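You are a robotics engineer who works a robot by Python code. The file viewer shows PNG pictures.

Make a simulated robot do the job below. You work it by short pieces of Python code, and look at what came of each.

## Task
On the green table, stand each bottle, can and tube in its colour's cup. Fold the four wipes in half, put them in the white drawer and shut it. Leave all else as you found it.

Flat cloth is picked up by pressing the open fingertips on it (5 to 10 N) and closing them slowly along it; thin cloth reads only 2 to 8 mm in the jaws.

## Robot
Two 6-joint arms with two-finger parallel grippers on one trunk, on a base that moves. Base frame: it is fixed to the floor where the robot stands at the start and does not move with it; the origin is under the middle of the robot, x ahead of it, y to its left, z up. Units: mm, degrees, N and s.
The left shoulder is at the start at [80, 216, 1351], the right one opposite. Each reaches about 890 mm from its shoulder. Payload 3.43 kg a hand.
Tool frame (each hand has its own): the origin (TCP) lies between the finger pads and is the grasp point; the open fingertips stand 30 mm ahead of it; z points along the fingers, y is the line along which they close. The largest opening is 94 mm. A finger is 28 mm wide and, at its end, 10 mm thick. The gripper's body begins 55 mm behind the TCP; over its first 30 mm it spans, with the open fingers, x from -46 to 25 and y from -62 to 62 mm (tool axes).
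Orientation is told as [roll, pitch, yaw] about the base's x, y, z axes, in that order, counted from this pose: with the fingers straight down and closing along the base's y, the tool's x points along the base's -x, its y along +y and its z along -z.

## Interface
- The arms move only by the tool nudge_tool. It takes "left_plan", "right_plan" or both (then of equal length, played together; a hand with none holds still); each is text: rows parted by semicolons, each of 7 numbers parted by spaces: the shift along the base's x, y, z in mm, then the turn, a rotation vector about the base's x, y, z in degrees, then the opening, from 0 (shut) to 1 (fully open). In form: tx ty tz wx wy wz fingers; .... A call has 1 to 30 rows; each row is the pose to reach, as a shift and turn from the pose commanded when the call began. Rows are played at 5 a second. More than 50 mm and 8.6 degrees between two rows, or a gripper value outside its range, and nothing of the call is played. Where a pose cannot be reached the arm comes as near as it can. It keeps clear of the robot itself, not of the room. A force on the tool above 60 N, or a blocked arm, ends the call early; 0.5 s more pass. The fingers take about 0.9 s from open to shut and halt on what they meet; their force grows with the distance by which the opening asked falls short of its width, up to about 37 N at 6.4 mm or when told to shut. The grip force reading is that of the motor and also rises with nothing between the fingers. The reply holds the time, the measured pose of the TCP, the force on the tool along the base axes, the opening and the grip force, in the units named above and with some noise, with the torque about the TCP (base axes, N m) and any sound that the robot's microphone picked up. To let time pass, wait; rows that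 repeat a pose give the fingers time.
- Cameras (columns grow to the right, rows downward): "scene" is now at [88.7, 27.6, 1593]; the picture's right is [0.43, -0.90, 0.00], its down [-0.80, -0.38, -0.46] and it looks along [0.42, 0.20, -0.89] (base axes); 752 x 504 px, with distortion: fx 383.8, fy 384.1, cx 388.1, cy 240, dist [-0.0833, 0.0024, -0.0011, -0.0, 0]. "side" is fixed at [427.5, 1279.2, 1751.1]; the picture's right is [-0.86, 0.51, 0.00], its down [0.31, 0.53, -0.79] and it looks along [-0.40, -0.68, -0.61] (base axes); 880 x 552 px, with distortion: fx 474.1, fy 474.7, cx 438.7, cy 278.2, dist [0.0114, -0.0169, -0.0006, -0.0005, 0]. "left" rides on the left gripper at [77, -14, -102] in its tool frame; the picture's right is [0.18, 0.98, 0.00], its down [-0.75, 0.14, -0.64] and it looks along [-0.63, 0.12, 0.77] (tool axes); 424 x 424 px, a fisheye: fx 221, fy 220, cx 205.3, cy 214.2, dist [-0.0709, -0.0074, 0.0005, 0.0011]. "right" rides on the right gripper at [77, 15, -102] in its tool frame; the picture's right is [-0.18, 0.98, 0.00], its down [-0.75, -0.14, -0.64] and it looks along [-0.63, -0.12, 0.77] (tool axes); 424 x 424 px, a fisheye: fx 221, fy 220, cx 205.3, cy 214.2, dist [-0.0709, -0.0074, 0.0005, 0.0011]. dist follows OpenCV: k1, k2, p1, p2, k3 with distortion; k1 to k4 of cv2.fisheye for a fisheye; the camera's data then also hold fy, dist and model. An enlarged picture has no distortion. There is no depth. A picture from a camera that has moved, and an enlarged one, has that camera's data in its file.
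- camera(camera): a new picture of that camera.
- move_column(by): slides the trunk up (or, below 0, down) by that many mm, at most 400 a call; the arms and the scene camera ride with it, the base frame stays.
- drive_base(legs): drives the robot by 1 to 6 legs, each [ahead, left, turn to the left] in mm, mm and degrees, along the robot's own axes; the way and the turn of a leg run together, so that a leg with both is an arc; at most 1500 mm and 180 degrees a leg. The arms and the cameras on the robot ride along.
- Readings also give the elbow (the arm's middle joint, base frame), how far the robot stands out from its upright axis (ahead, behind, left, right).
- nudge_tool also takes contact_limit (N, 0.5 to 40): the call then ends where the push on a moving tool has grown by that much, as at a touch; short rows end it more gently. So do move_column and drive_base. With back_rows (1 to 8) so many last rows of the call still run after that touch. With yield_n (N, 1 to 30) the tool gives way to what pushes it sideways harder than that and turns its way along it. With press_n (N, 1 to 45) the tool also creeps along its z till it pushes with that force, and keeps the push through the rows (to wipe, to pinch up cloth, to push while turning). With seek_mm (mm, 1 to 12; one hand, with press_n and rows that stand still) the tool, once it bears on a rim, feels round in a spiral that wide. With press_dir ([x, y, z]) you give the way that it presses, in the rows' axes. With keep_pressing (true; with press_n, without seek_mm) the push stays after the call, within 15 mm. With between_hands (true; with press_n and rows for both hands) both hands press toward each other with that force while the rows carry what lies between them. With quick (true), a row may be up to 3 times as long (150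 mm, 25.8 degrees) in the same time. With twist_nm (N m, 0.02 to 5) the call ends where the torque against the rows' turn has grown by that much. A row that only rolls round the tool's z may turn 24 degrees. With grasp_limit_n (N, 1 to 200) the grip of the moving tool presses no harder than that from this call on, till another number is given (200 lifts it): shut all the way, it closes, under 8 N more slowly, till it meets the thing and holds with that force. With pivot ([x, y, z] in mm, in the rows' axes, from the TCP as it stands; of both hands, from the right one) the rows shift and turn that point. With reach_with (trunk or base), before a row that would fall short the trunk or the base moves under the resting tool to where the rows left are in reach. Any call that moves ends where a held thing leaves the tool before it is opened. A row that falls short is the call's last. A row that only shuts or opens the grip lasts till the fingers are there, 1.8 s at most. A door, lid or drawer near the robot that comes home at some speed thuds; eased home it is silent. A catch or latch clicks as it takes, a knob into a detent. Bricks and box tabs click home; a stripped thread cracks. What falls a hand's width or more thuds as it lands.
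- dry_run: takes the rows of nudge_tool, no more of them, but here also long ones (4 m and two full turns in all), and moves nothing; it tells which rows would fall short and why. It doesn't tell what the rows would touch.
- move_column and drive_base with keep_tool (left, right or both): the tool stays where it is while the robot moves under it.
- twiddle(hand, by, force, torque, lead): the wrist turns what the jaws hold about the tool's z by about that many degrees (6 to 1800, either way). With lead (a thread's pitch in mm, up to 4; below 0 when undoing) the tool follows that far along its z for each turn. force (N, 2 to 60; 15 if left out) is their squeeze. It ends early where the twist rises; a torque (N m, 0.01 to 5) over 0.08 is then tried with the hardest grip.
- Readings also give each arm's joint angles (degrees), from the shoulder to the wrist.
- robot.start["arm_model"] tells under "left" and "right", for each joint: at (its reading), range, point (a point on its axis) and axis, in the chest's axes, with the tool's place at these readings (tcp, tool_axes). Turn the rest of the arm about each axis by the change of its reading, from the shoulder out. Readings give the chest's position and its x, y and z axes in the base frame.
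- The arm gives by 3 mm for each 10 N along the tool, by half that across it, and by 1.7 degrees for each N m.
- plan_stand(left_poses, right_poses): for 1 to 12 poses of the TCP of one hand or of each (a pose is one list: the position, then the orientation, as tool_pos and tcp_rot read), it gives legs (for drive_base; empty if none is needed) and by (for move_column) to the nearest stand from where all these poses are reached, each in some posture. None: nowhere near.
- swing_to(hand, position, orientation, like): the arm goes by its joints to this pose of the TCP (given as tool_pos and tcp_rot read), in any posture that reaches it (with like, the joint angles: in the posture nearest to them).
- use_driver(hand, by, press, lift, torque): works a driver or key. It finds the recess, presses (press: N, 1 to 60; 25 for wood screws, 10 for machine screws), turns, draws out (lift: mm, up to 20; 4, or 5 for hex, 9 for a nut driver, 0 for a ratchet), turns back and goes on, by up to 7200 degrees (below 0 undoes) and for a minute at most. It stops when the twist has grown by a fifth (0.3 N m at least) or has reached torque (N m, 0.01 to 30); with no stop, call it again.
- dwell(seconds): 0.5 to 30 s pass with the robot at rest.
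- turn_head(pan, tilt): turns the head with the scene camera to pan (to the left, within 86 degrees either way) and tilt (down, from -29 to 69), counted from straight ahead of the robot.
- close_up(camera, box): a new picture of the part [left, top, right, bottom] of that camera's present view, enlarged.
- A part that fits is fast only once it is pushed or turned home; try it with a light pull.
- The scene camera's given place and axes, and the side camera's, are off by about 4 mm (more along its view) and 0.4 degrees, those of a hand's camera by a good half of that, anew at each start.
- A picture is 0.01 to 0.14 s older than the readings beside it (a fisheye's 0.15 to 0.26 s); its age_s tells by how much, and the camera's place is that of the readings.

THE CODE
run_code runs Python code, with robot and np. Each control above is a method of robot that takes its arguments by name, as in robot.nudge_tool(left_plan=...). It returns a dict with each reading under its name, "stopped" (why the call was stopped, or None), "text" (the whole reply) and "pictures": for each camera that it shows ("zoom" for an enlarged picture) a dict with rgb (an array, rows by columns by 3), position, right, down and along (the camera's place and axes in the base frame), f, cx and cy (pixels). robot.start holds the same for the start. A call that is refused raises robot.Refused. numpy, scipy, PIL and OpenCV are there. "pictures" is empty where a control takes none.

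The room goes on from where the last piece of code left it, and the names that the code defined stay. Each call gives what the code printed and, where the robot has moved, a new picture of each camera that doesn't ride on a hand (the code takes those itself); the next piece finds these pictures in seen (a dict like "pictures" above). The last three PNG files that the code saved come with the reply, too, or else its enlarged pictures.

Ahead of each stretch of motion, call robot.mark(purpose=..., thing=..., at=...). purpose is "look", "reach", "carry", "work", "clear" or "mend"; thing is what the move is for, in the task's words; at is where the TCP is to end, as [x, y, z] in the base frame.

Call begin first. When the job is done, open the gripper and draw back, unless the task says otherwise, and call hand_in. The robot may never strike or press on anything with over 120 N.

Request:
begin()

```text
The code runs in /workdir/runs/start0.
time_s: 0.0
left_tool_pos: [398.2, 328.9, 879.0]
left_tcp_rot: [0.0, 0.0, -0.1]
left_ft_force: [0.0, 0.0, 0.0]
left_moment: [0.0, 0.0, 0.0]
left_grip_width: 94.1
left_grasp_force: 0.0
left_joint angles: [19.6, -0.7, 0.0, 114.8, 0.0, -114.1, -19.7]
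left_elbow: [111.0, 227.0, 988.0]
right_tool_pos: [386.0, -51.7, 850.3]
right_tcp_rot: [0.0, 0.1, 0.1]
right_ft_force: [0.0, 0.0, 0.0]
right_moment: [0.0, 0.0, 0.0]
right_grip_width: 94.1
right_grasp_force: 0.0
right_joint angles: [-28.2, -0.4, 0.0, 109.1, 0.0, -108.8, 28.1]
right_elbow: [111.0, -199.0, 989.0]
trunk travel left (down, up): [-683.0, 157.0]
robot x, y, heading: [-1.3, -3.3, 0.3]
stands out: [450.0, 330.0, 390.0, 310.0]
chest position: [0.2, 0.1, 1351.1]
chest axes: [[1.0, 0.0, -0.0002], [0.0, 1.0, 0.0], [0.0002, 0.0, 1.0]]
head pan, tilt: [25.2, 62.3]
at 0 s; pictures: scene, side
```

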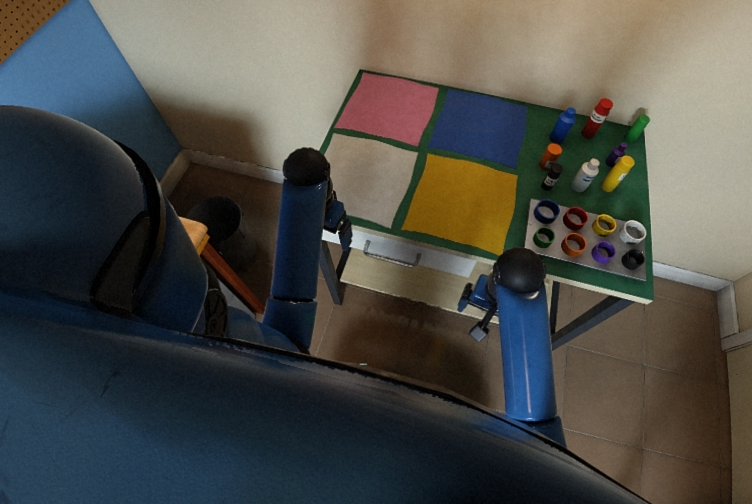

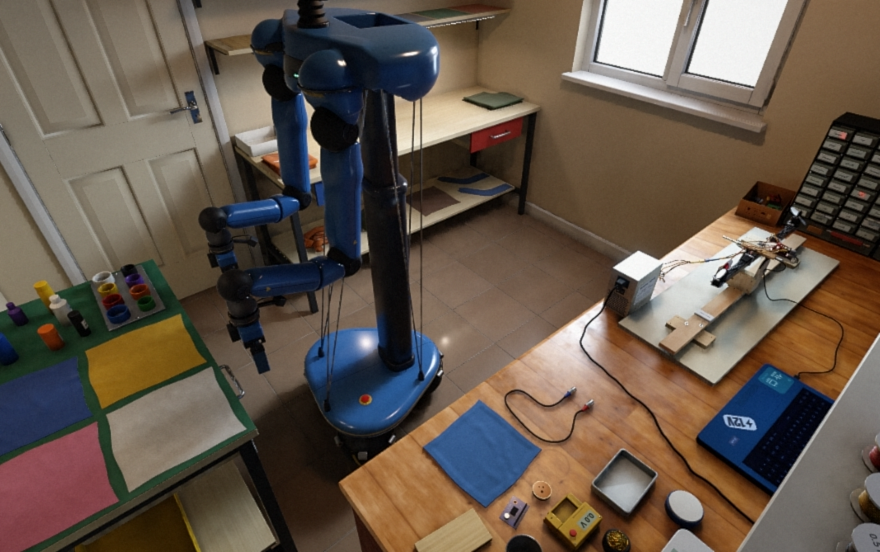

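```python
import json
from PIL import Image
print({k:v for k,v in robot.start.items() if k not in('pictures','text')})
for n,p in robot.start['pictures'].items():
    print(n,{k:v for k,v in p.items() if k!='rgb'})
z1=robot.close_up(camera='scene',box=[520,85,670,200])
z2=robot.close_up(camera='scene',box=[520,185,660,290])
z3=robot.close_up(camera='scene',box=[310,60,550,330])
print({k:v for k,v in z1['pictures']['zoom'].items() if k!='rgb'},z1['pictures']['zoom']['rgb'].shape)
```

```text
{'stopped': None, 'time_s': 0.0, 'left_tool_pos': [398.2, 328.9, 879.0], 'left_tcp_rot': [0.0, 0.0, -0.1], 'left_ft_force': [0.0, 0.0, 0.0], 'left_moment': [0.0, 0.0, 0.0], 'left_grip_width': 94.1, 'left_grasp_force': 0.0, 'left_joint angles': [19.6, -0.7, 0.0, 114.8, 0.0, -114.1, -19.7], 'left_elbow': [111.0, 227.0, 988.0], 'right_tool_pos': [386.0, -51.7, 850.3], 'right_tcp_rot': [0.0, 0.1, 0.1], 'right_ft_force': [0.0, 0.0, 0.0], 'right_moment': [0.0, 0.0, 0.0], 'right_grip_width': 94.1, 'right_grasp_force': 0.0, 'right_joint angles': [-28.2, -0.4, 0.0, 109.1, 0.0, -108.8, 28.1], 'right_elbow': [111.0, -199.0, 989.0], 'trunk travel left (down, up)': [-683.0, 157.0], 'robot x, y, heading': [-1.3, -3.3, 0.3], 'stands out': [450.0, 330.0, 390.0, 310.0], 'chest position': [0.2, 0.1, 1351.1], 'chest axes': [[1.0, 0.0, -0.0002], [0.0, 1.0, 0.0], [0.0002, 0.0, 1.0]], 'head pan, tilt': [25.2, 62.3], 'arm_model': {'left': {'at': [19.61, -0.72, 0.0, 114.82, 0.02, -114.06, -19.66], 'range': [[-107.0, 107.0], [-66.0, 124.0], [0.0, 0.0], [2.0, 147.0], [-164.0, 164.0], [-115.0, 115.0], [-172.0, 172.0]], 'point': [[79.8, 215.6, 102.1], [79.8, 215.6, 0.2], [78.5, 215.1, -108.5], [110.4, 226.5, -362.6], [212.1, 262.7, -354.9], [397.7, 328.9, -266.7], [397.8, 328.9, -336.7]], 'axis': [[-0.0002, 0.0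, 1.0], [0.3357, -0.942, 0.0], [0.0, 0.0, 0.0], [0.3357, -0.942, 0.0], [-0.8598, -0.3064, -0.4085], [0.3356, -0.942, 0.0003], [-0.0009, 0.0, 1.0]], 'slides': [False, False, False, False, False, False, False], 'tcp': [397.9, 328.9, -471.7], 'tool_axes': [[-1.0, 0.0009, -0.0009], [0.0009, 1.0, 0.0], [0.0009, 0.0, -1.0]]}, 'right': {'at': [-28.18, -0.37, 0.0, 109.1, 0.0, -108.8, 28.12], 'range': [[-107.0, 107.0], [-66.0, 124.0], [0.0, 0.0], [2.0, 147.0], [-164.0, 164.0], [-115.0, 115.0], [-172.0, 172.0]], 'point': [[79.8, -215.7, 102.1], [79.8, -215.7, 0.2], [79.2, -216.0, -108.5], [110.4, -199.3, -362.5], [205.7, -148.2, -364.9], [386.0, -51.7, -295.5], [385.9, -51.7, -365.5]], 'axis': [[0.0002, 0.0, -1.0], [0.4723, -0.8815, 0.0], [0.0, 0.0, 0.0], [0.4723, -0.8815, 0.0], [0.8347, 0.4472, 0.3213], [0.4723, -0.8815, 0.0001], [-0.0009, -0.0006, -1.0]], 'slides': [False, False, False, False, False, False, False], 'tcp': [385.8, -51.8, -500.5], 'tool_axes': [[-1.0, -0.0011, 0.0009], [-0.0011, 1.0, -0.0006], [-0.0009, -0.0006, -1.0]]}}}
scene {'position': array([  88.7,   27.6, 1593. ]), 'right': array([ 0.426 , -0.9047,  0.    ]), 'down': array([-0.801 , -0.3771, -0.4649]), 'along': array([ 0.4206,  0.1981, -0.8853]), 'f': 383.8, 'cx': 388.1, 'cy': 240.0, 'fy': 384.1, 'dist': array([-0.0833,  0.0024, -0.0011, -0.    ,  0.    ]), 'model': 'radial', 'age_s': 0.044}
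right {'position': array([309.4, -37.3, 952.7]), 'right': array([1.844e-01, 9.829e-01, 2.000e-04]), 'down': array([ 0.7541, -0.1416,  0.6413]), 'along': array([ 0.6303, -0.118 , -0.7673]), 'f': 221.0, 'cx': 205.3, 'cy': 214.2, 'fy': 220.0, 'dist': array([-0.0709, -0.0074,  0.0005,  0.0011]), 'model': 'fisheye', 'age_s': 0.178}
left {'position': array([321.2, 314.8, 981.7]), 'right': array([-1.817e-01,  9.834e-01,  9.000e-04]), 'down': array([0.7535, 0.1386, 0.6427]), 'along': array([ 0.6319,  0.1175, -0.766 ]), 'f': 221.0, 'cx': 205.3, 'cy': 214.2, 'fy': 220.0, 'dist': array([-0.0709, -0.0074,  0.0005,  0.0011]), 'model': 'fisheye', 'age_s': 0.164}
side {'position': array([ 427.5, 1279.2, 1751.1]), 'right': array([-0.8623,  0.5063,  0.    ]), 'down': array([ 0.3103,  0.5284, -0.7902]), 'along': array([-0.4001, -0.6814, -0.6128]), 'f': 474.1, 'cx': 438.7, 'cy': 278.2, 'fy': 474.7, 'dist': array([ 0.0114, -0.0169, -0.0006, -0.0005,  0.    ]), 'model': 'radial', 'age_s': 0.038}
{'position': array([  88.7,   27.6, 1593. ]), 'right': array([ 0.426 , -0.9047,  0.    ]), 'down': array([-0.801 , -0.3771, -0.4649]), 'along': array([ 0.4206,  0.1981, -0.8853]), 'f': 1548.1, 'cx': -500.4, 'cy': 665.9, 'age_s': 0.044} (503, 752, 3)
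at 0 s; pictures: 002_zoom.png, 003_zoom.png, 004_zoom.png
```

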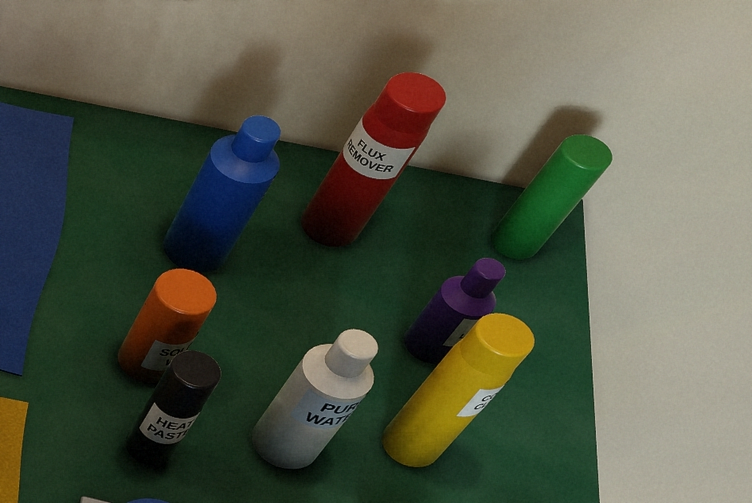

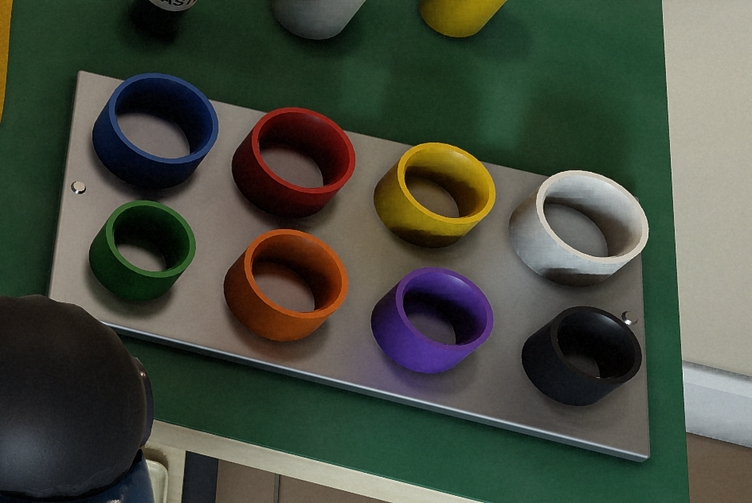

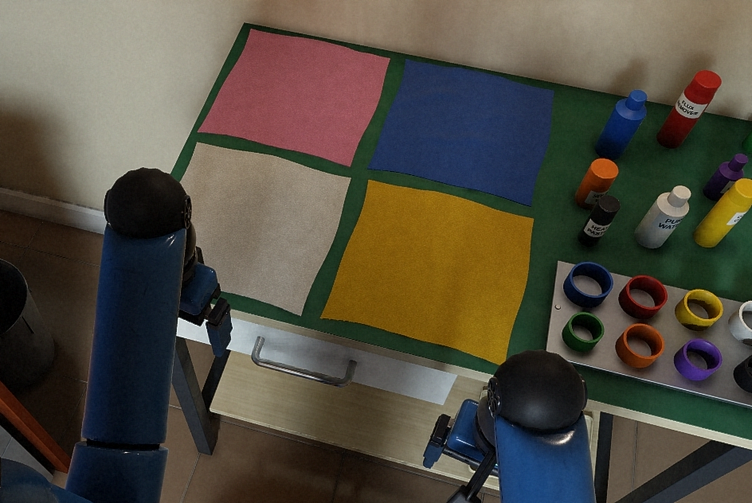

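```python
S0=robot.start['pictures']
zs1=robot.close_up(camera='side',box=[0,245,180,365])
zs2=robot.close_up(camera='side',box=[0,300,330,552])
im=np.concatenate([robot.camera(camera=c)['pictures'][c]['rgb'] for c in('left','right')],1)
Image.fromarray(im).resize((1696,848),Image.LANCZOS).save('hands.png')
Image.fromarray(zs1['pictures']['zoom']['rgb']).save('zs1.png')
Image.fromarray(zs2['pictures']['zoom']['rgb']).save('zs2.png')
```

```text
at 0 s; pictures: hands.png, zs1.png, zs2.png
```

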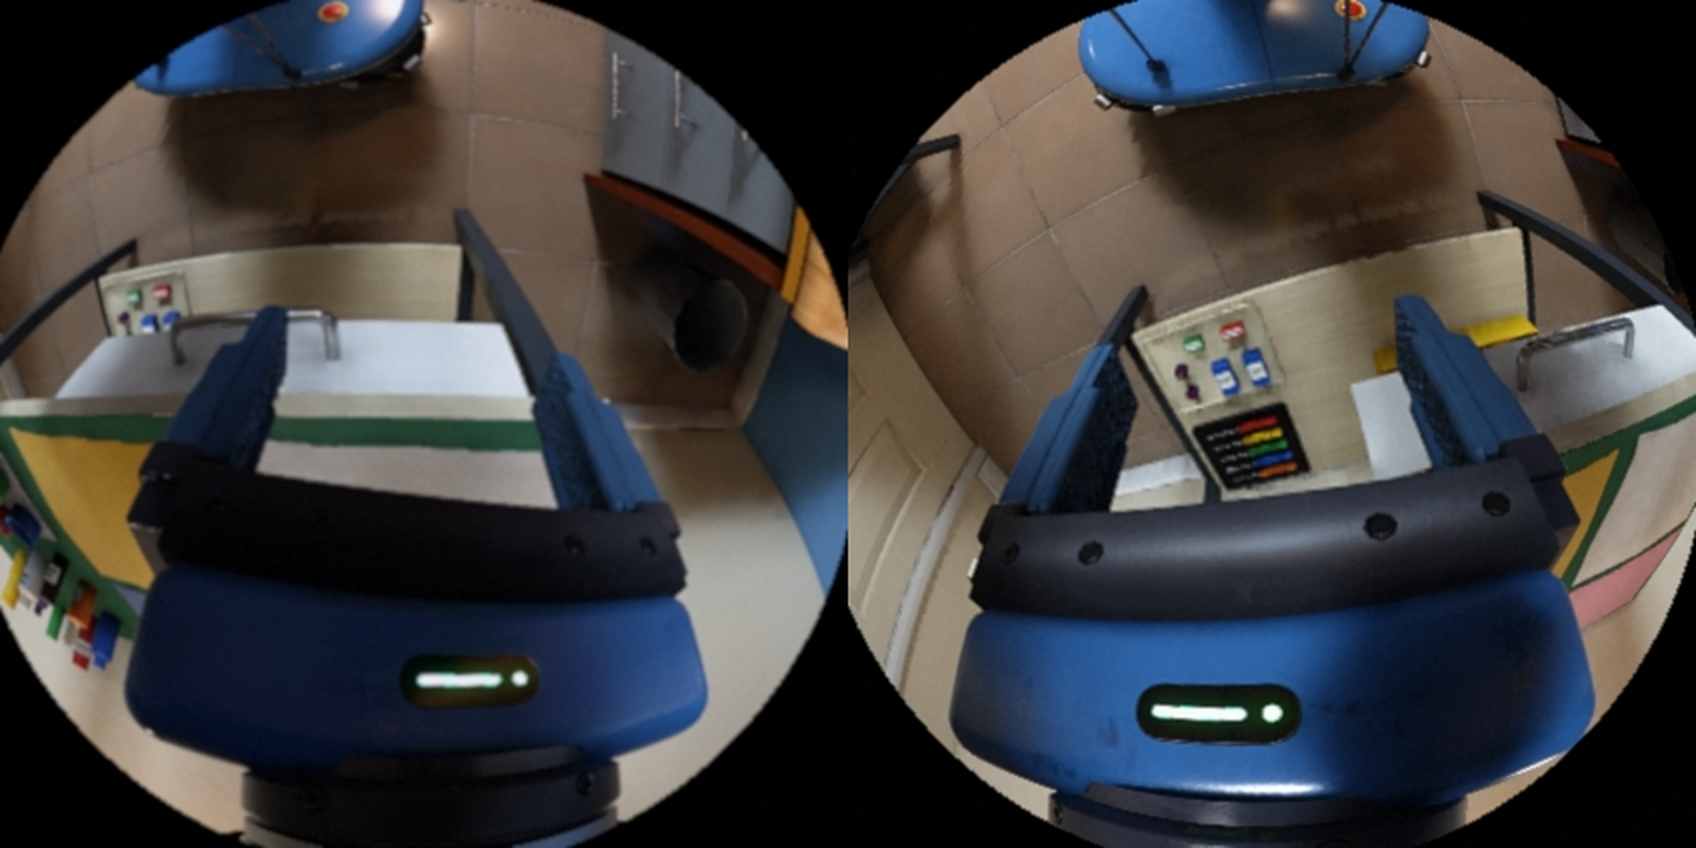

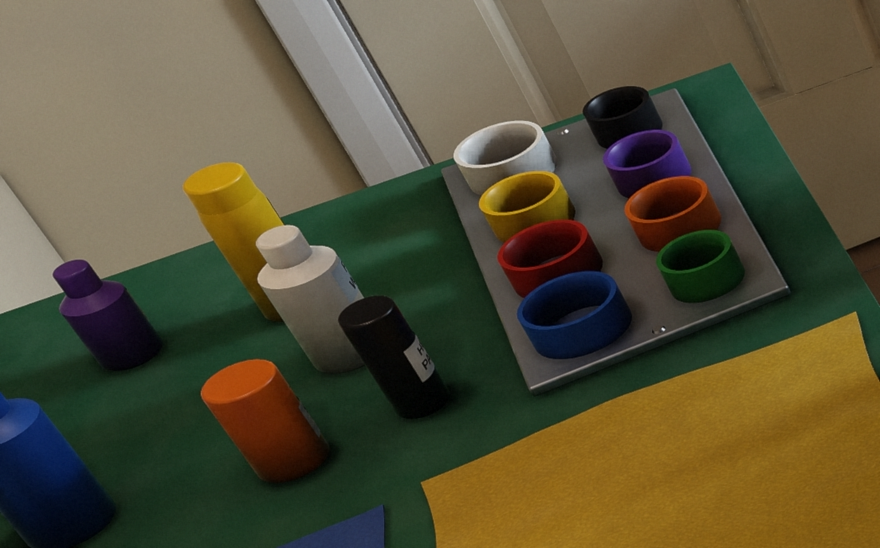

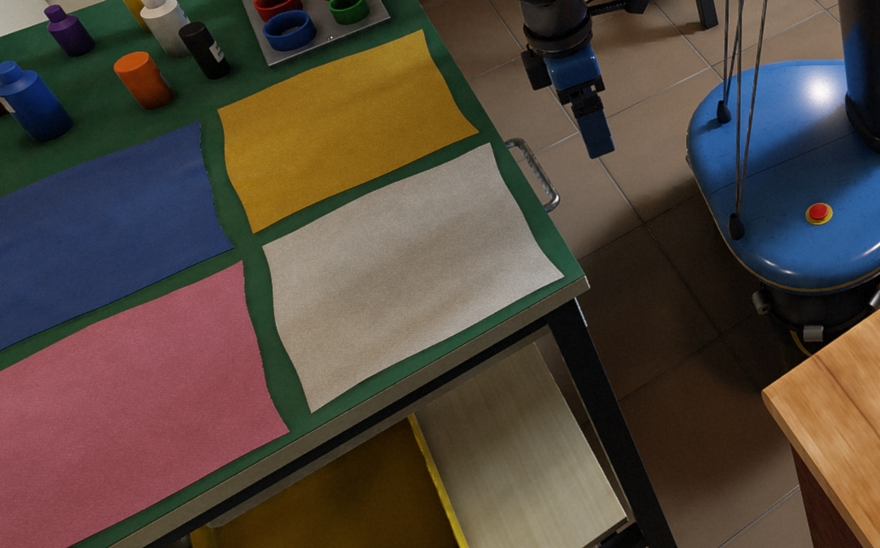

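```python
import cv2
from scipy.spatial.transform import Rotation as Rot
from scipy.optimize import least_squares
np.set_printoptions(precision=1,suppress=True,linewidth=160)
def Kmat(p): return np.array([[p['f'],0,p['cx']],[0,p.get('fy',p['f']),p['cy']],[0,0,1.]])
def Rcam(p):
    M=np.array([p['right'],p['down'],p['along']],float)
    U,_,Vt=np.linalg.svd(M); return U@Vt
def ray(p,uv):
    uv=np.array(uv,float).reshape(-1,1,2); K=Kmat(p)
    m=p.get('model')
    if m=='fisheye': n=cv2.fisheye.undistortPoints(uv,K,np.array(p['dist'],float)[:4]).reshape(-1,2)
    elif m=='radial': n=cv2.undistortPointsIter(uv,K,np.array(p['dist'],float),None,None,(3,100,1e-9)).reshape(-1,2)
    else: n=(uv.reshape(-1,2)-[p['cx'],p['cy']])/[K[0,0],K[1,1]]
    d=np.c_[n,np.ones(len(n))]@Rcam(p); d/=np.linalg.norm(d,axis=1)[:,None]
    return d if len(d)>1 else d[0]
def proj(p,X):
    X=np.array(X,float).reshape(-1,3); c=(X-p['position'])@Rcam(p).T; K=Kmat(p); m=p.get('model')
    if m=='fisheye':
        r=np.hypot(c[:,0],c[:,1])+1e-9; th=np.arctan2(r,c[:,2]); k=p['dist']
        td=th*(1+k[0]*th**2+k[1]*th**4+k[2]*th**6+k[3]*th**8)
        o=np.c_[K[0,0]*td*c[:,0]/r+K[0,2],K[1,1]*td*c[:,1]/r+K[1,2]]
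    elif m=='radial': o=cv2.projectPoints(c,np.zeros(3),np.zeros(3),K,np.array(p['dist'],float))[0].reshape(-1,2)
    else: o=np.c_[K[0,0]*c[:,0]/c[:,2]+K[0,2],K[1,1]*c[:,1]/c[:,2]+K[1,2]]
    return o if len(o)>1 else o[0]
def onz(p,uv,z):
    d=ray(p,uv); o=np.array(p['position'])
    if d.ndim==1: return o+d*(z-o[2])/d[2]
    return o+d*((z-o[2])/d[:,2])[:,None]
def tri(*obs):
    A=np.zeros((3,3));b=np.zeros(3);L=[]
    for p,uv in obs:
        d=ray(p,uv);o=np.array(p['position']);M=np.eye(3)-np.outer(d,d);A+=M;b+=M@o;L.append((M,o))
    X=np.linalg.solve(A,b); return X,np.array([np.linalg.norm(M@(X-o)) for M,o in L])
Z1,Z2,Z3=[z['pictures']['zoom'] for z in(z1,z2,z3)]
ZS1,ZS2=[z['pictures']['zoom'] for z in(zs1,zs2)]
for n,a,b in [('yel far right',(Z3,(534,218)),(ZS2,(218,109))),('yel near right',(Z3,(503,366)),(ZS2,(423,29))),('yel near left',(Z3,(320,318)),(ZS2,(479,132))),('yel far left',(Z3,(369,179)),(ZS2,(252,233))),
 ('wh far right',(Z3,(351,178)),(ZS2,(262,246))),('wh near right',(Z3,(302,316)),(ZS2,(490,143))),('wh far left',(Z3,(197,142)),(ZS2,(311,412))),
 ('pink near left',(Z3,(197,132)),(ZS2,(289,431))),('pink near right',(Z3,(351,167)),(ZS2,(242,261))),('blue near left',(Z3,(368,167)),(ZS2,(233,248))),('blue near right',(Z3,(532,207)),(ZS2,(200,122))),
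 ('plate far left',(Z2,(79,71)),(ZS1,(531,388))),('plate near right',(Z2,(649,456)),(ZS1,(677,89))),
 ('cup blue',(Z2,(162,118)),(ZS1,(568,301))),('cup red',(Z2,(303,149)),(ZS1,(544,246))),('cup yel',(Z2,(446,183)),(ZS1,(520,194))),('cup white',(Z2,(592,214)),(ZS1,(499,146))),
 ('cup green',(Z2,(150,238)),(ZS1,(694,252))),('cup orange',(Z2,(295,273)),(ZS1,(667,200))),('cup purple',(Z2,(444,306)),(ZS1,(641,150))),('cup black',(Z2,(597,344)),(ZS1,(616,103))),
 ('orange',(Z1,(186,291)),(ZS1,(239,381))),('black',(Z1,(195,369)),(ZS1,(366,312))),('white',(Z1,(358,345)),(ZS1,(278,238))),('yellow',(Z1,(505,335)),(ZS1,(214,178))),('purple',(Z1,(488,269)),(ZS1,(71,270))),
 ('blue',(Z1,(261,130)),(ZS2,(5,67)))]:
    print(n,*tri(a,b))
```

```text
yel far right [809.4 -20.9 772. ] [3.5 3.5]
yel near right [557.1 -51.7 773.9] [3.1 3.1]
yel near left [521.9 193.9 772.7] [3.5 3.5]
yel far left [774.6 226.2 772.5] [4.1 4.1]
wh far right [765.3 251.8 771.9] [4.2 4.2]
wh near right [514.2 217.8 771. ] [2.6 2.6]
wh far left [729.3 498.9 771.3] [4. 4.]
pink near left [748.7 509.5 770.8] [4.5 4.5]
pink near right [786.4 260.9 769.9] [3.8 3.8]
blue near left [795.1 236.9 771.7] [3. 3.]
blue near right [831.6 -12.6 767.4] [3.2 3.2]
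plate far left [746.6 -72.5 777.5] [4.1 4.1]
plate near right [ 641.5 -390.1  776.6] [2.6 2.6]
cup blue [ 714.8 -117.3  803.4] [3.7 3.7]
cup red [ 726.8 -189.1  803.3] [3.1 3.1]
cup yel [ 738.9 -261.6  802.6] [3.6 3.6]
cup white [ 751.1 -332.9  802.5] [2.7 2.7]
cup green [ 639.4 -129.4  804.3] [3.5 3.5]
cup orange [ 651.  -201.2  803.8] [3.4 3.4]
cup purple [ 662.9 -272.4  804.8] [2.9 2.9]
cup black [ 674.8 -345.4  804. ] [3.2 3.2]
orange [878.3 -82.9 838.8] [3.9 3.9]
black [ 809.  -100.9  849.2] [3.8 3.8]
white [ 850.2 -181.3  867.9] [3.8 3.8]
yellow [ 883.4 -255.2  878.8] [3.8 3.8]
purple [ 974.4 -251.7  842.7] [4.2 4.2]
blue [990.1 -88.7 878.8] [4.4 4.4]
at 0 s; pictures: none, as the robot has not moved
```

```python
def zoom(cam,box,save=None,gain=1.0):
    p=robot.close_up(camera=cam,box=[int(b) for b in box])['pictures']['zoom']
    if save: Image.fromarray(bright(p['rgb'],gain)).save(save)
    return p
def bright(a,g): return (255*(np.asarray(a)/255.)**(1/g)).astype(np.uint8)
ZD=zoom('scene',[320,215,500,335],'a.png',1.5)
ZD2=zoom('side',[185,335,290,460],'b.png',1.5)
ZL=zoom('left',[10,90,290,240],'c.png',1.3)
print(ZL['rgb'].shape)
```

```text
(424, 424, 3)
at 0 s; pictures: a.png, b.png, c.png
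```

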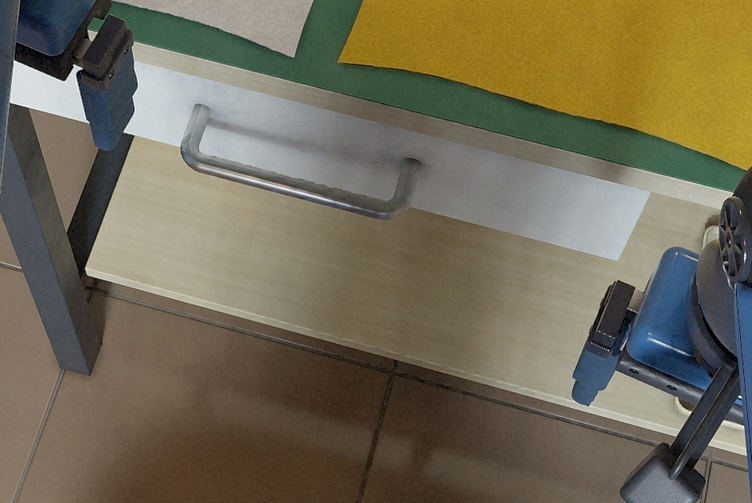

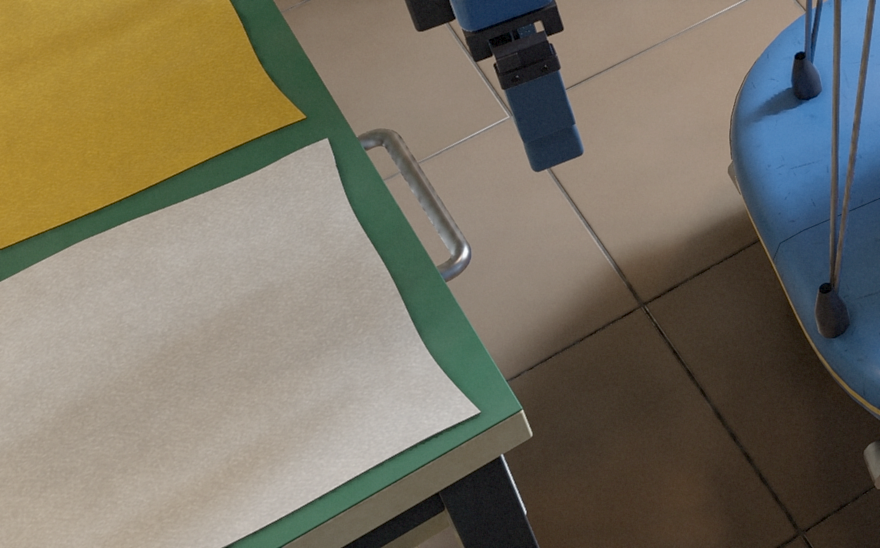

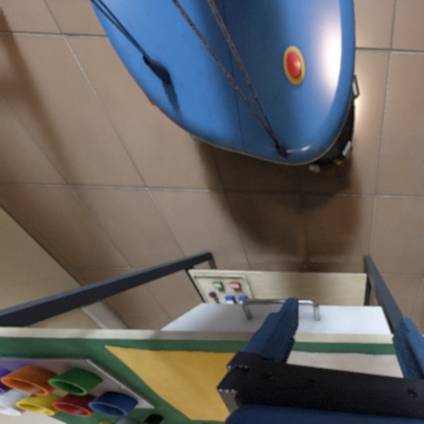

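```python
HL,HR,SC,SD=S0['left'],S0['right'],S0['scene'],S0['side']
def h(u,v): return ((u+.5)/2-.5,(v+.5)/2-.5)
def hr(u,v): return h(u-848,v)
print('mountL',*tri((HL,h(333,357)),(HR,hr(1628,355)),(ZD,(201,110))))
print('mountR',*tri((HL,h(181,363)),(HR,hr(1522,388)),(ZD,(411,165))))
print('cornL',*tri((HL,h(330,316)),(HR,hr(1628,323)),(ZD,(188,157)),(ZD2,(463,256))))
print('cornR',*tri((HL,h(176,322)),(HR,hr(1524,350)),(ZD,(393,211)),(ZD2,(388,137))))
print('drawer bottom R',*tri((HL,h(105,337)),(HR,hr(1351,383)),(ZD,(618,261))))
print('drawer bottom L',*tri((HL,h(504,324)),(HR,hr(1660,306))))
print('shelf L',*tri((HL,h(462,245)),(HR,hr(1522,229)),(ZD,(86,268))))
print('shelf R',*tri((HL,h(99,277)),(HR,hr(1133,333))))
print('leg L',onz(ZD,(66,370),0),onz(ZD,(90,376),0),onz(HL,h(462,211),0))
print('leg R',onz(HL,h(132,241),0),onz(HR,hr(1142,288),0))
for uv in [(360,69),(644,120),(653,299)]: print('tab',onz(SC,uv,771))
print('tab nearleft',onz(ZD2,(523,408),771),'near right',onz(ZS1,(731,64),771), 'far right',onz(Z1,(582,201),771),'far left',onz(Z3,(244,22),771))
print('estop',*tri((HL,h(333,12)),(HR,hr(1351,8)),(ZS2,(819,213))))
print('cable R',*tri((HR,hr(1157,68)),(ZS2,(724,116))))
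print('cable L',*tri((HR,hr(1346,72)),(ZS2,(738,233)),(HL,h(293,72))))
for uv in [(1100,95),(1160,108),(1260,95),(1400,72),(1425,55)]: print(onz(HR,hr(*uv),230))
```

```text
mountL [495.7 282.3 692.3] [5.9 2.3 7.8]
mountR [521.7 146.  686.6] [6.2 3.6 9.1]
cornL [464.5 275.4 688.3] [6.1 2.4 7.8 4.2]
cornR [486.7 142.8 683.8] [4.1 3.7 7.  3.2]
drawer bottom R [545.7   1.5 616.8] [4.2 3.8 6.7]
drawer bottom L [478.8 431.2 620.9] [0.1 0.1]
shelf L [513.3 438.2 212.8] [5.9 2.6 8.4]
shelf R [ 648.  -356.4  189.5] [3.7 3.7]
leg L [466.1 456.2   0. ] [471.  430.5   0. ] [486.9 461.2   0. ]
leg R [ 624.6 -377.6    0. ] [ 615.4 -374.3    0. ]
tab [1003.6  558.6  771. ]
tab [1189.2 -322.5  771. ]
tab [ 601.5 -414.8  771. ]
tab nearleft [459.9 473.  771. ] near right [ 606.  -418.7  771. ] far right [1145.8 -326.5  771. ] far left [1003.8  560.   771. ]
estop [ 85.2 147.4 275.4] [5.6 7.2 1.9]
cable R [ 152.8 -160.4  278.5] [1.6 1.6]
cable L [220.1 110.8 272.3] [6.9 5.5 1.9]
[ 155.8 -271.9  230. ]
[ 221.5 -180.   230. ]
[237.9 -22.3 230. ]
[205.3 213.3 230. ]
[162.9 267.7 230. ]
at 0 s; pictures: none, as the robot has not moved
```

```python
print('bench corner',*tri((SC,(207,226)),(SD,(339,484))))
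A1=zoom('scene',[525,195,595,265],'a.png',1.5)
A2=zoom('scene',[560,90,660,170],'b.png',1.5)
A3=zoom('side',[0,270,100,370],'c.png',1.5)
print(A1['f'],A2['f'],A3['f'])
```

```text
bench corner [335.5 677.  721.7] [0.7 0.7]
2690.5 2201.3 2593.1
at 0 s; pictures: a.png, b.png, c.png
```

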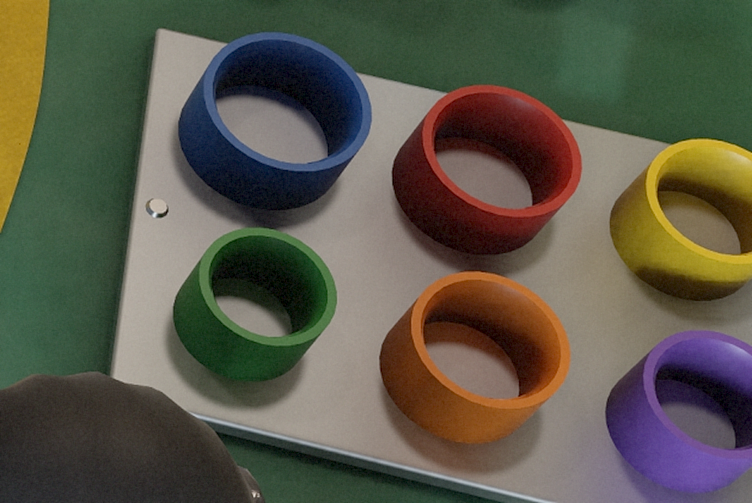

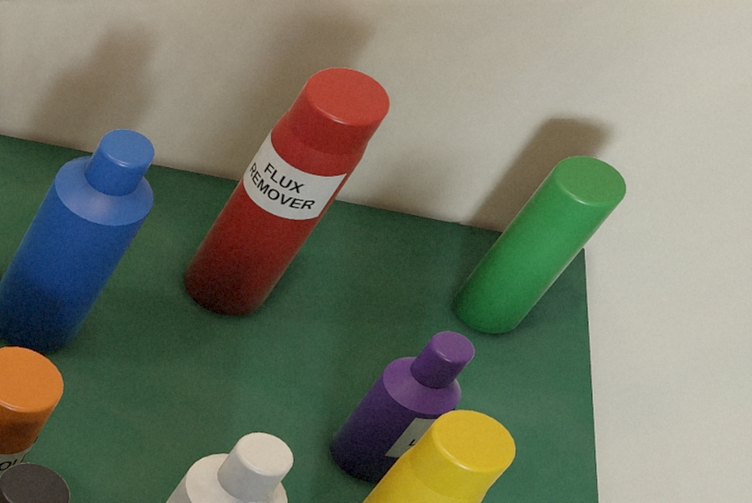

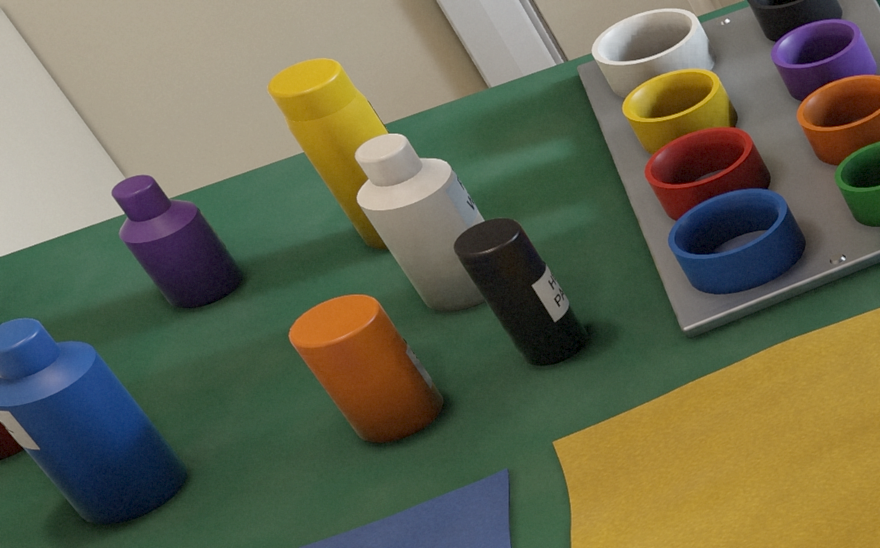

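```python
from scipy.ndimage import map_coordinates, gaussian_filter
def prep(p,s=1.0):
    if '_f' not in p: p['_f']=gaussian_filter((np.asarray(p['rgb'])/255.)**(1/1.5),(s,s,0))
    return p['_f']
def circ(c,r,n=72,a0=0,a1=360):
    a=np.radians(np.linspace(a0,a1,n,endpoint=False)); return np.c_[c[0]+r*np.cos(a),c[1]+r*np.sin(a),np.full(n,c[2])]
def edges(p,P,N,w):
    F=prep(p); t=np.arange(-w-1,w+1.01,.25)
    xs=P[:,0,None]+N[:,0,None]*t; ys=P[:,1,None]+N[:,1,None]*t
    v=np.stack([map_coordinates(F[...,k],[ys,xs],order=1,mode='nearest') for k in range(3)],-1)
    g=np.linalg.norm(v[:,8:]-v[:,:-8],axis=-1); tt=t[4:-4]
    i=g.argmax(1); ok=(i>0)&(i<len(tt)-1)&(P[:,0]>w)&(P[:,1]>w)&(P[:,0]<F.shape[1]-w)&(P[:,1]<F.shape[0]-w)
    return P+N*tt[i][:,None],g.max(1),ok
def normals(P):
    T=np.roll(P,-1,0)-np.roll(P,1,0); N=np.c_[T[:,1],-T[:,0]]; return N/np.linalg.norm(N,axis=1)[:,None]
def fitcirc(p,c,r,ws=(6,4,3),gmin=.03):
    c=np.array(c,float)
    for w in ws:
        P=proj(p,circ(c,r)); E,g,ok=edges(p,P,normals(P),w); ok&=g>gmin
        X=onz(p,E[ok],c[2])
        s=least_squares(lambda q:np.hypot(X[:,0]-q[0],X[:,1]-q[1])-q[2],[c[0],c[1],r],loss='cauchy',f_scale=.3)
        c[:2]=s.x[:2]; r=s.x[2]
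    return c,r,np.median(abs(s.fun)),ok.sum()
def draw(p,curves,name=None,gain=1.4,k=1):
    im=np.ascontiguousarray(bright(p['rgb'],gain))
    if k!=1: im=cv2.resize(im,None,fx=k,fy=k,interpolation=cv2.INTER_CUBIC)
    for C in curves:
        P=(np.atleast_2d(proj(p,C))+.5)*k-.5
        for q in P:
            if abs(q).max()<5000: cv2.circle(im,(int(round(q[0]*16)),int(round(q[1]*16))),14,(0,255,255),-1,cv2.LINE_AA,4)
    if name: Image.fromarray(im).save(name)
    return im
cupuv=dict(blue=(162,118),red=(303,149),yellow=(446,183),white=(592,214),green=(150,238),orange=(295,273),purple=(444,306),black=(597,344))
r0=dict(blue=30,red=28,yellow=26,white=30,green=24,orange=27.5,purple=25,black=24)
cups0={};cv=[]
for n,uv in cupuv.items():
    c=onz(Z2,uv,804)
    co,ro,e,k=fitcirc(Z2,c,r0[n],(5,3,2.5)); ci,ri,e2,k2=fitcirc(Z2,co,ro-4,(3,2.5,2))
    cups0[n]=(co,ro,ri); print(n,co,round(2*ro,1),round(e,2),k,'|',ci,round(2*ri,1),round(e2,2),k2)
    cv+=[circ(co,ro,36),circ(ci,ri,36)]
draw(Z2,cv,'a.png',k=2)
topuv=dict(orange=((186,291),838.8,20),black=((195,369),849,16),white=((358,345),868,11.5),yellow=((505,335),879,17.5),purple=((488,269),843,10.5),blue=((261,130),879,12),red=((417,92),900,18.5),green=((588,153),870,16))
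cv=[];tops0={}
for n,(uv,z,r) in topuv.items():
    c,r,e,k=fitcirc(Z1,onz(Z1,uv,z),r,(4,3,2)); print(n,c,round(2*r,1),round(e,2),k); tops0[n]=(c,r)
    cv+=[circ(c,r,24),circ([c[0],c[1],771],r if n in('orange','black','green') else dict(white=23,blue=23,purple=19,red=20.5,yellow=19.5)[n],24)]
draw(Z1,cv,'b.png',k=2)
```

```text
blue [ 710.6 -116.2  804. ] 57.0 0.11 70 | [ 710.5 -116.2  804. ] 50.7 0.12 72
red [ 722.2 -187.5  804. ] 53.1 0.1 69 | [ 722.2 -187.6  804. ] 46.8 0.15 72
yellow [ 733.8 -259.1  804. ] 49.1 0.11 71 | [ 733.9 -259.2  804. ] 42.8 0.11 61
white [ 745.4 -330.7  804. ] 55.3 0.11 70 | [ 745.4 -330.7  804. ] 48.8 0.1 64
green [ 635.6 -128.3  804. ] 45.1 0.01 70 | [ 635.7 -128.3  804. ] 38.8 0.02 72
orange [ 647.2 -199.8  804. ] 51.0 0.13 71 | [ 647.2 -199.8  804. ] 44.8 0.12 71
purple [ 658.8 -271.3  804. ] 47.1 0.11 69 | [ 658.9 -271.4  804. ] 40.9 0.11 68
black [ 670.3 -343.   804. ] 43.1 0.08 62 | [ 670.5 -342.9  804. ] 36.8 0.12 65
orange [872.9 -81.1 838.8] 37.7 0.16 70
black [804.3 -99.7 849. ] 28.2 0.2 68
white [ 845.8 -179.1  868. ] 22.8 0.18 68
yellow [ 877.9 -252.7  879. ] 33.1 0.17 68
purple [ 969.  -250.4  843. ] 18.5 0.16 70
blue [984.3 -86.8 879. ] 23.7 0.2 67
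red [1031.1 -164.6  900. ] 35.5 0.2 69
green [1063.5 -280.9  870. ] 31.1 0.22 68
at 0 s; pictures: a.png, b.png
```

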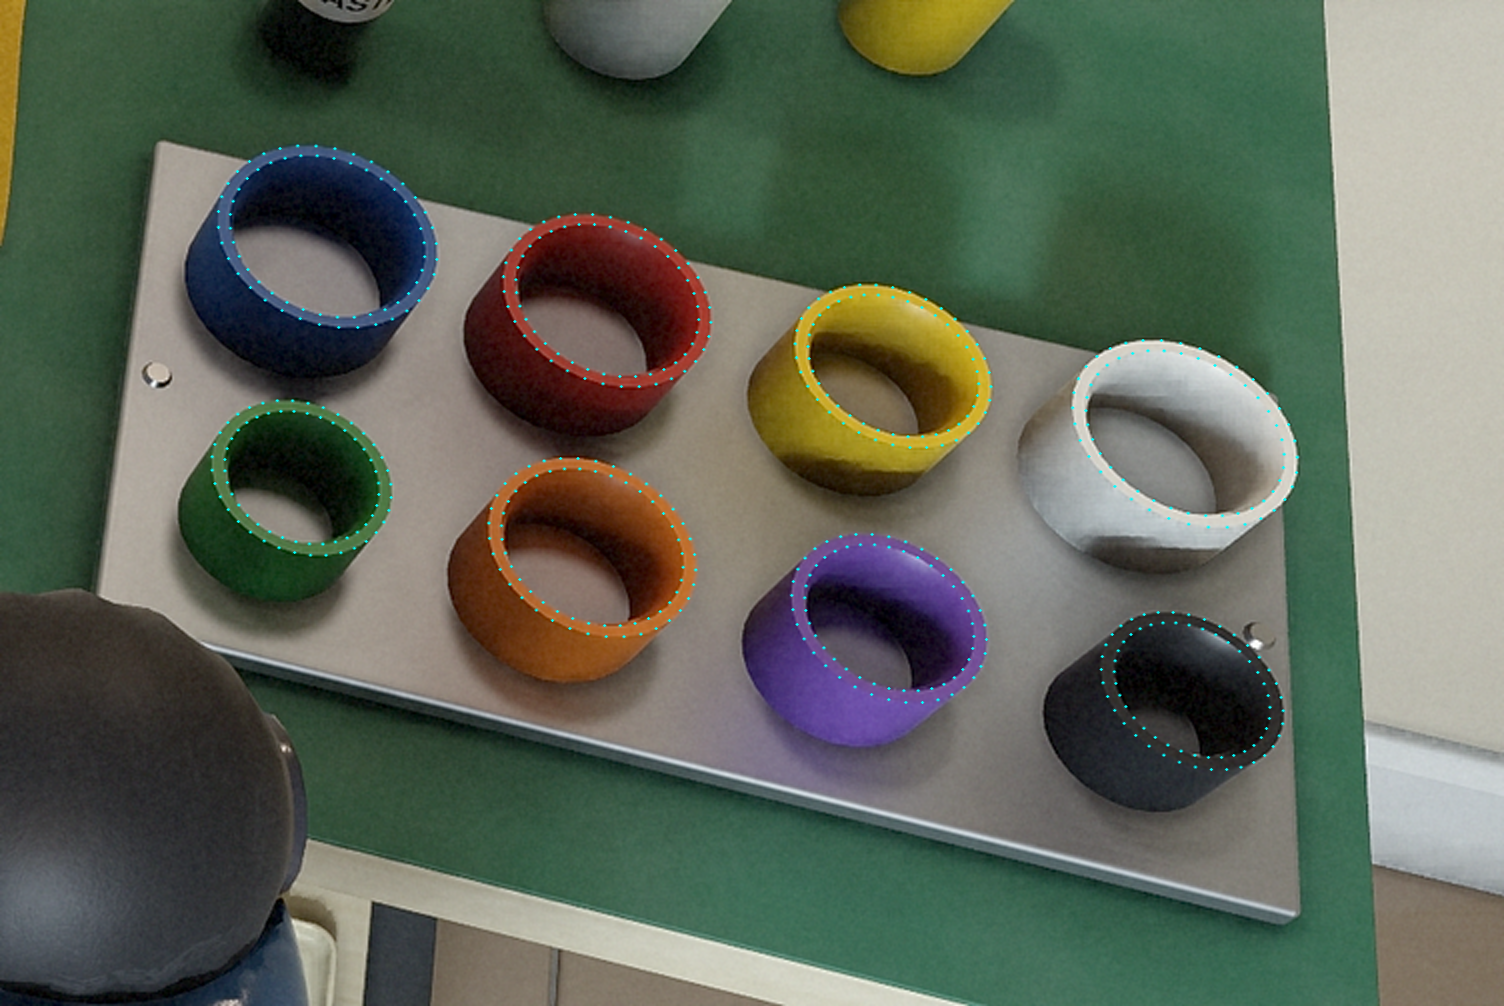

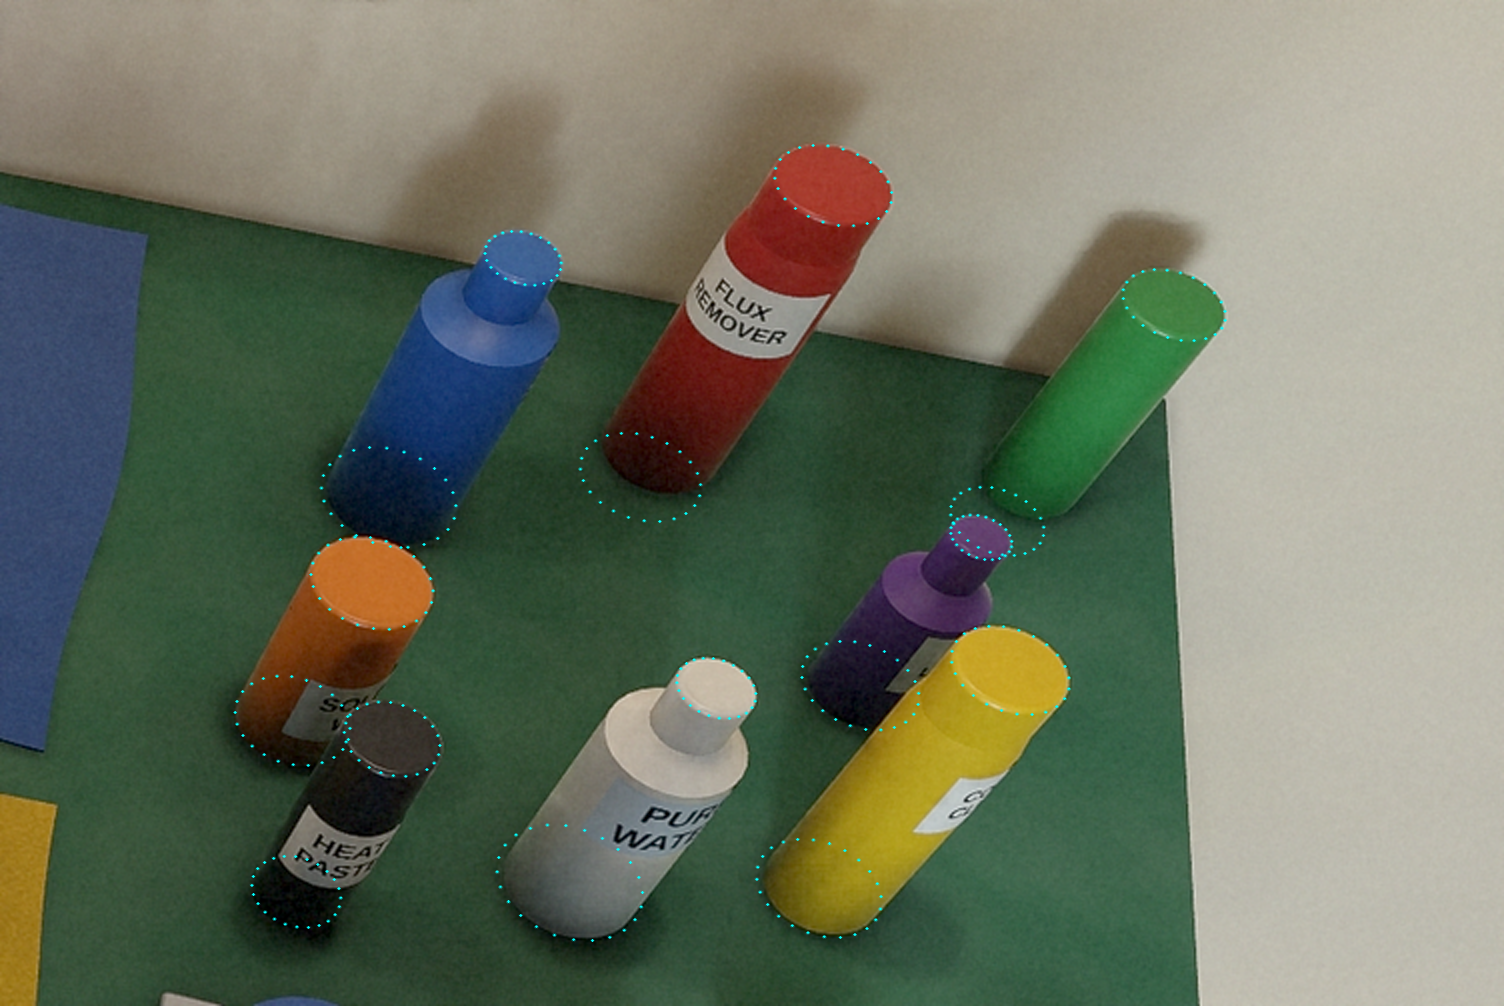

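```python
AM=robot.start['arm_model']
TA=np.radians(9.25); U=np.array([np.cos(TA),np.sin(TA),0]); V=np.array([-np.sin(TA),np.cos(TA),0]); Zv=np.array([0,0,1.]); O=np.array([533.,27.,0])
def W(u,v,z): return O+u*U+v*V+z*Zv
def T(p): p=np.array(p,float)-O; return np.stack([p@U,p@V,p[...,2]],-1)
R0=np.diag([-1.,1,-1])
def Rz(a): return Rot.from_euler('z',a,degrees=True).as_matrix()
def Ry(a): return Rot.from_euler('y',a,degrees=True).as_matrix()
def Rx(a): return Rot.from_euler('x',a,degrees=True).as_matrix()
def ori(pitch,yaw=0,spin=0): return Rz(9.25+yaw)@Ry(-pitch)@Rz(spin)@R0   # pitch>0: fingers lean away from the robot
def rpy2R(r): return Rot.from_euler('xyz',r,degrees=True).as_matrix()@R0
def R2rpy(R): return Rot.from_matrix(R@R0.T).as_euler('xyz',degrees=True)
def fk(hand,q):
    m=AM[hand]; R=np.eye(3); t=np.zeros(3); pts=[]
    for i in range(7):
        p=np.array(m['point'][i]); a=np.array(m['axis'][i]); pts.append(R@p+t)
        if i==2: continue
        Ri=Rot.from_rotvec(a/np.linalg.norm(a)*np.radians(q[i]-m['at'][i])).as_matrix()
        t=t+R@(p-Ri@p); R=R@Ri
    return R@np.array(m['tcp'])+t, R@np.array(m['tool_axes']).T, pts
IDX=[0,1,3,4,5,6]
def ik(hand,pos,R,chest,head,q0=None):
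    Rc=Rz(head); p=Rc.T@(np.array(pos)-chest); Rt=Rc.T@R; m=AM[hand]
    q0=np.array(m['at'] if q0 is None else q0,float); rg=np.array(m['range'])[IDX]
    def f(x):
        q=q0.copy(); q[IDX]=x; a,b,_=fk(hand,q); return np.r_[a-p,Rot.from_matrix(b@Rt.T).as_rotvec()*300]
    s=least_squares(f,np.clip(q0[IDX],rg[:,0]+.01,rg[:,1]-.01),bounds=(rg[:,0],rg[:,1]))
    q=q0.copy(); q[IDX]=s.x; return q,np.linalg.norm(s.fun)
tops0['red']=(onz(Z1,proj(Z1,tops0['red'][0]),889),18); tops0['green']=(onz(Z1,proj(Z1,tops0['green'][0]),857),16)
for n in cups0: print(n,T(tops0[n][0]),T(cups0[n][0]))
for ub,zs,th in [(-280,1351,35),(-280,1280,30),(-280,1280,35),(-300,1280,35),(-280,1240,30)]:
    ch=W(ub,40,zs); print('--',ub,zs,th)
    R=ori(th,-15)
    for nm,G in [('green',W(490,-398,835)),('red',W(476,-277,865)),('gcup',W(77,-170,840)),('gcup hi',W(77,-170,900)),('over',W(150,-170,970)),('kcup',W(77,-390,840))]:
        q,e=ik('right',G-17*R[:,2],R,ch,9.25); print(nm,q,round(e,1))
```

```text
blue [ 427.2 -184.9  879. ] [ 152.3 -169.8  804. ]
red [ 475.1 -274.6  889. ] [ 152.3 -242.2  804. ]
yellow [ 295.5 -331.5  879. ] [ 152.2 -314.7  804. ]
white [ 275.6 -253.7  868. ] [ 152.1 -387.2  804. ]
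green [ 490.5 -397.5  857. ] [  76.3 -169.7  804. ]
orange [ 318.1 -161.3  838.8] [  76.3 -242.2  804. ]
purple [ 385.7 -343.9  843. ] [  76.2 -314.7  804. ]
black [ 247.4 -168.7  849. ] [  76.1 -387.2  804. ]
-- -280 1351 35
green [ 18.5  54.9   0.   12.5   3.7 -32.5  -5.9] 1.0
red [  7.   35.2   0.   56.2  -5.4 -56.8   9.5] 0.0
gcup [-14.1 -32.    0.  128.2 -17.8 -65.8  32. ] 0.0
gcup hi [-14.1 -31.    0.  138.5 -16.6 -76.6  28.4] 0.0
over [ -9.7 -12.9   0.  140.1 -13.9 -94.5  19.5] 0.0
kcup [ 49.7 -18.6   0.  119.9  20.  -72.4 -35.8] 0.0
-- -280 1280 30
green [ 18.4  48.9   0.   40.2   2.  -59.1  -3.9] 0.0
red [  7.3  38.8   0.   64.4  -4.  -73.4   7.9] 0.0
gcup [-11.4 -27.2   0.  140.5 -12.9 -86.   24.2] 0.0
gcup hi [-11.8 -21.3   0.  147.  -13.5 -98.7  21.7] 11.5
over [  -8.    -1.3    0.   146.   -12.6 -115.    14.6] 8.2
kcup [ 47.5 -13.3   0.  130.7  15.6 -91.4 -28.5] 0.0
-- -280 1280 35
green [ 18.5  44.3   0.   47.    2.4 -56.4  -4.2] 0.0
red [  7.   35.4   0.   68.5  -4.9 -69.3   8.3] 0.0
gcup [-14.1 -30.6   0.  140.3 -16.5 -78.8  27.8] 0.0
gcup hi [-14.7 -25.4   0.  147.  -17.  -90.5  24.9] 13.1
over [  -9.7   -3.2    0.   147.   -15.  -110.9   15.3] 3.5
kcup [ 49.6 -16.2   0.  131.1  19.1 -85.2 -31.2] 0.0
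-- -300 1280 35
green [ 17.9  50.5   0.   35.1   2.1 -50.7  -3.7] 0.0
red [  6.8  39.3   0.   61.5  -5.1 -66.2   8.8] 0.0
gcup [-12.5 -26.9   0.  138.3 -15.6 -80.   25.9] 0.0
gcup hi [-12.5 -22.3   0.  147.  -15.4 -92.8  22.4] 0.7
over [  -8.9   -0.7    0.   144.5  -14.4 -110.6   14.8] 0.0
kcup [ 46.2 -14.    0.  129.3  17.3 -84.6 -28. ] 0.0
-- -280 1240 30
green [ 18.4  48.1   0.   48.8   1.8 -67.   -3.6] 0.0
red [  7.3  40.1   0.   69.3  -3.9 -79.6   7.4] 0.0
gcup [-11.4 -24.3   0.  146.4 -12.9 -94.7  22.2] 0.0
gcup hi [ -12.7  -13.2    0.   147.   -15.3 -108.3   20. ] 37.8
over [  -8.1    0.9    0.   147.   -13.4 -115.    13.6] 36.3
kcup [ 47.5 -10.2   0.  135.9  15.8 -99.4 -26.3] 0.0
at 0 s; pictures: none, as the robot has not moved
```

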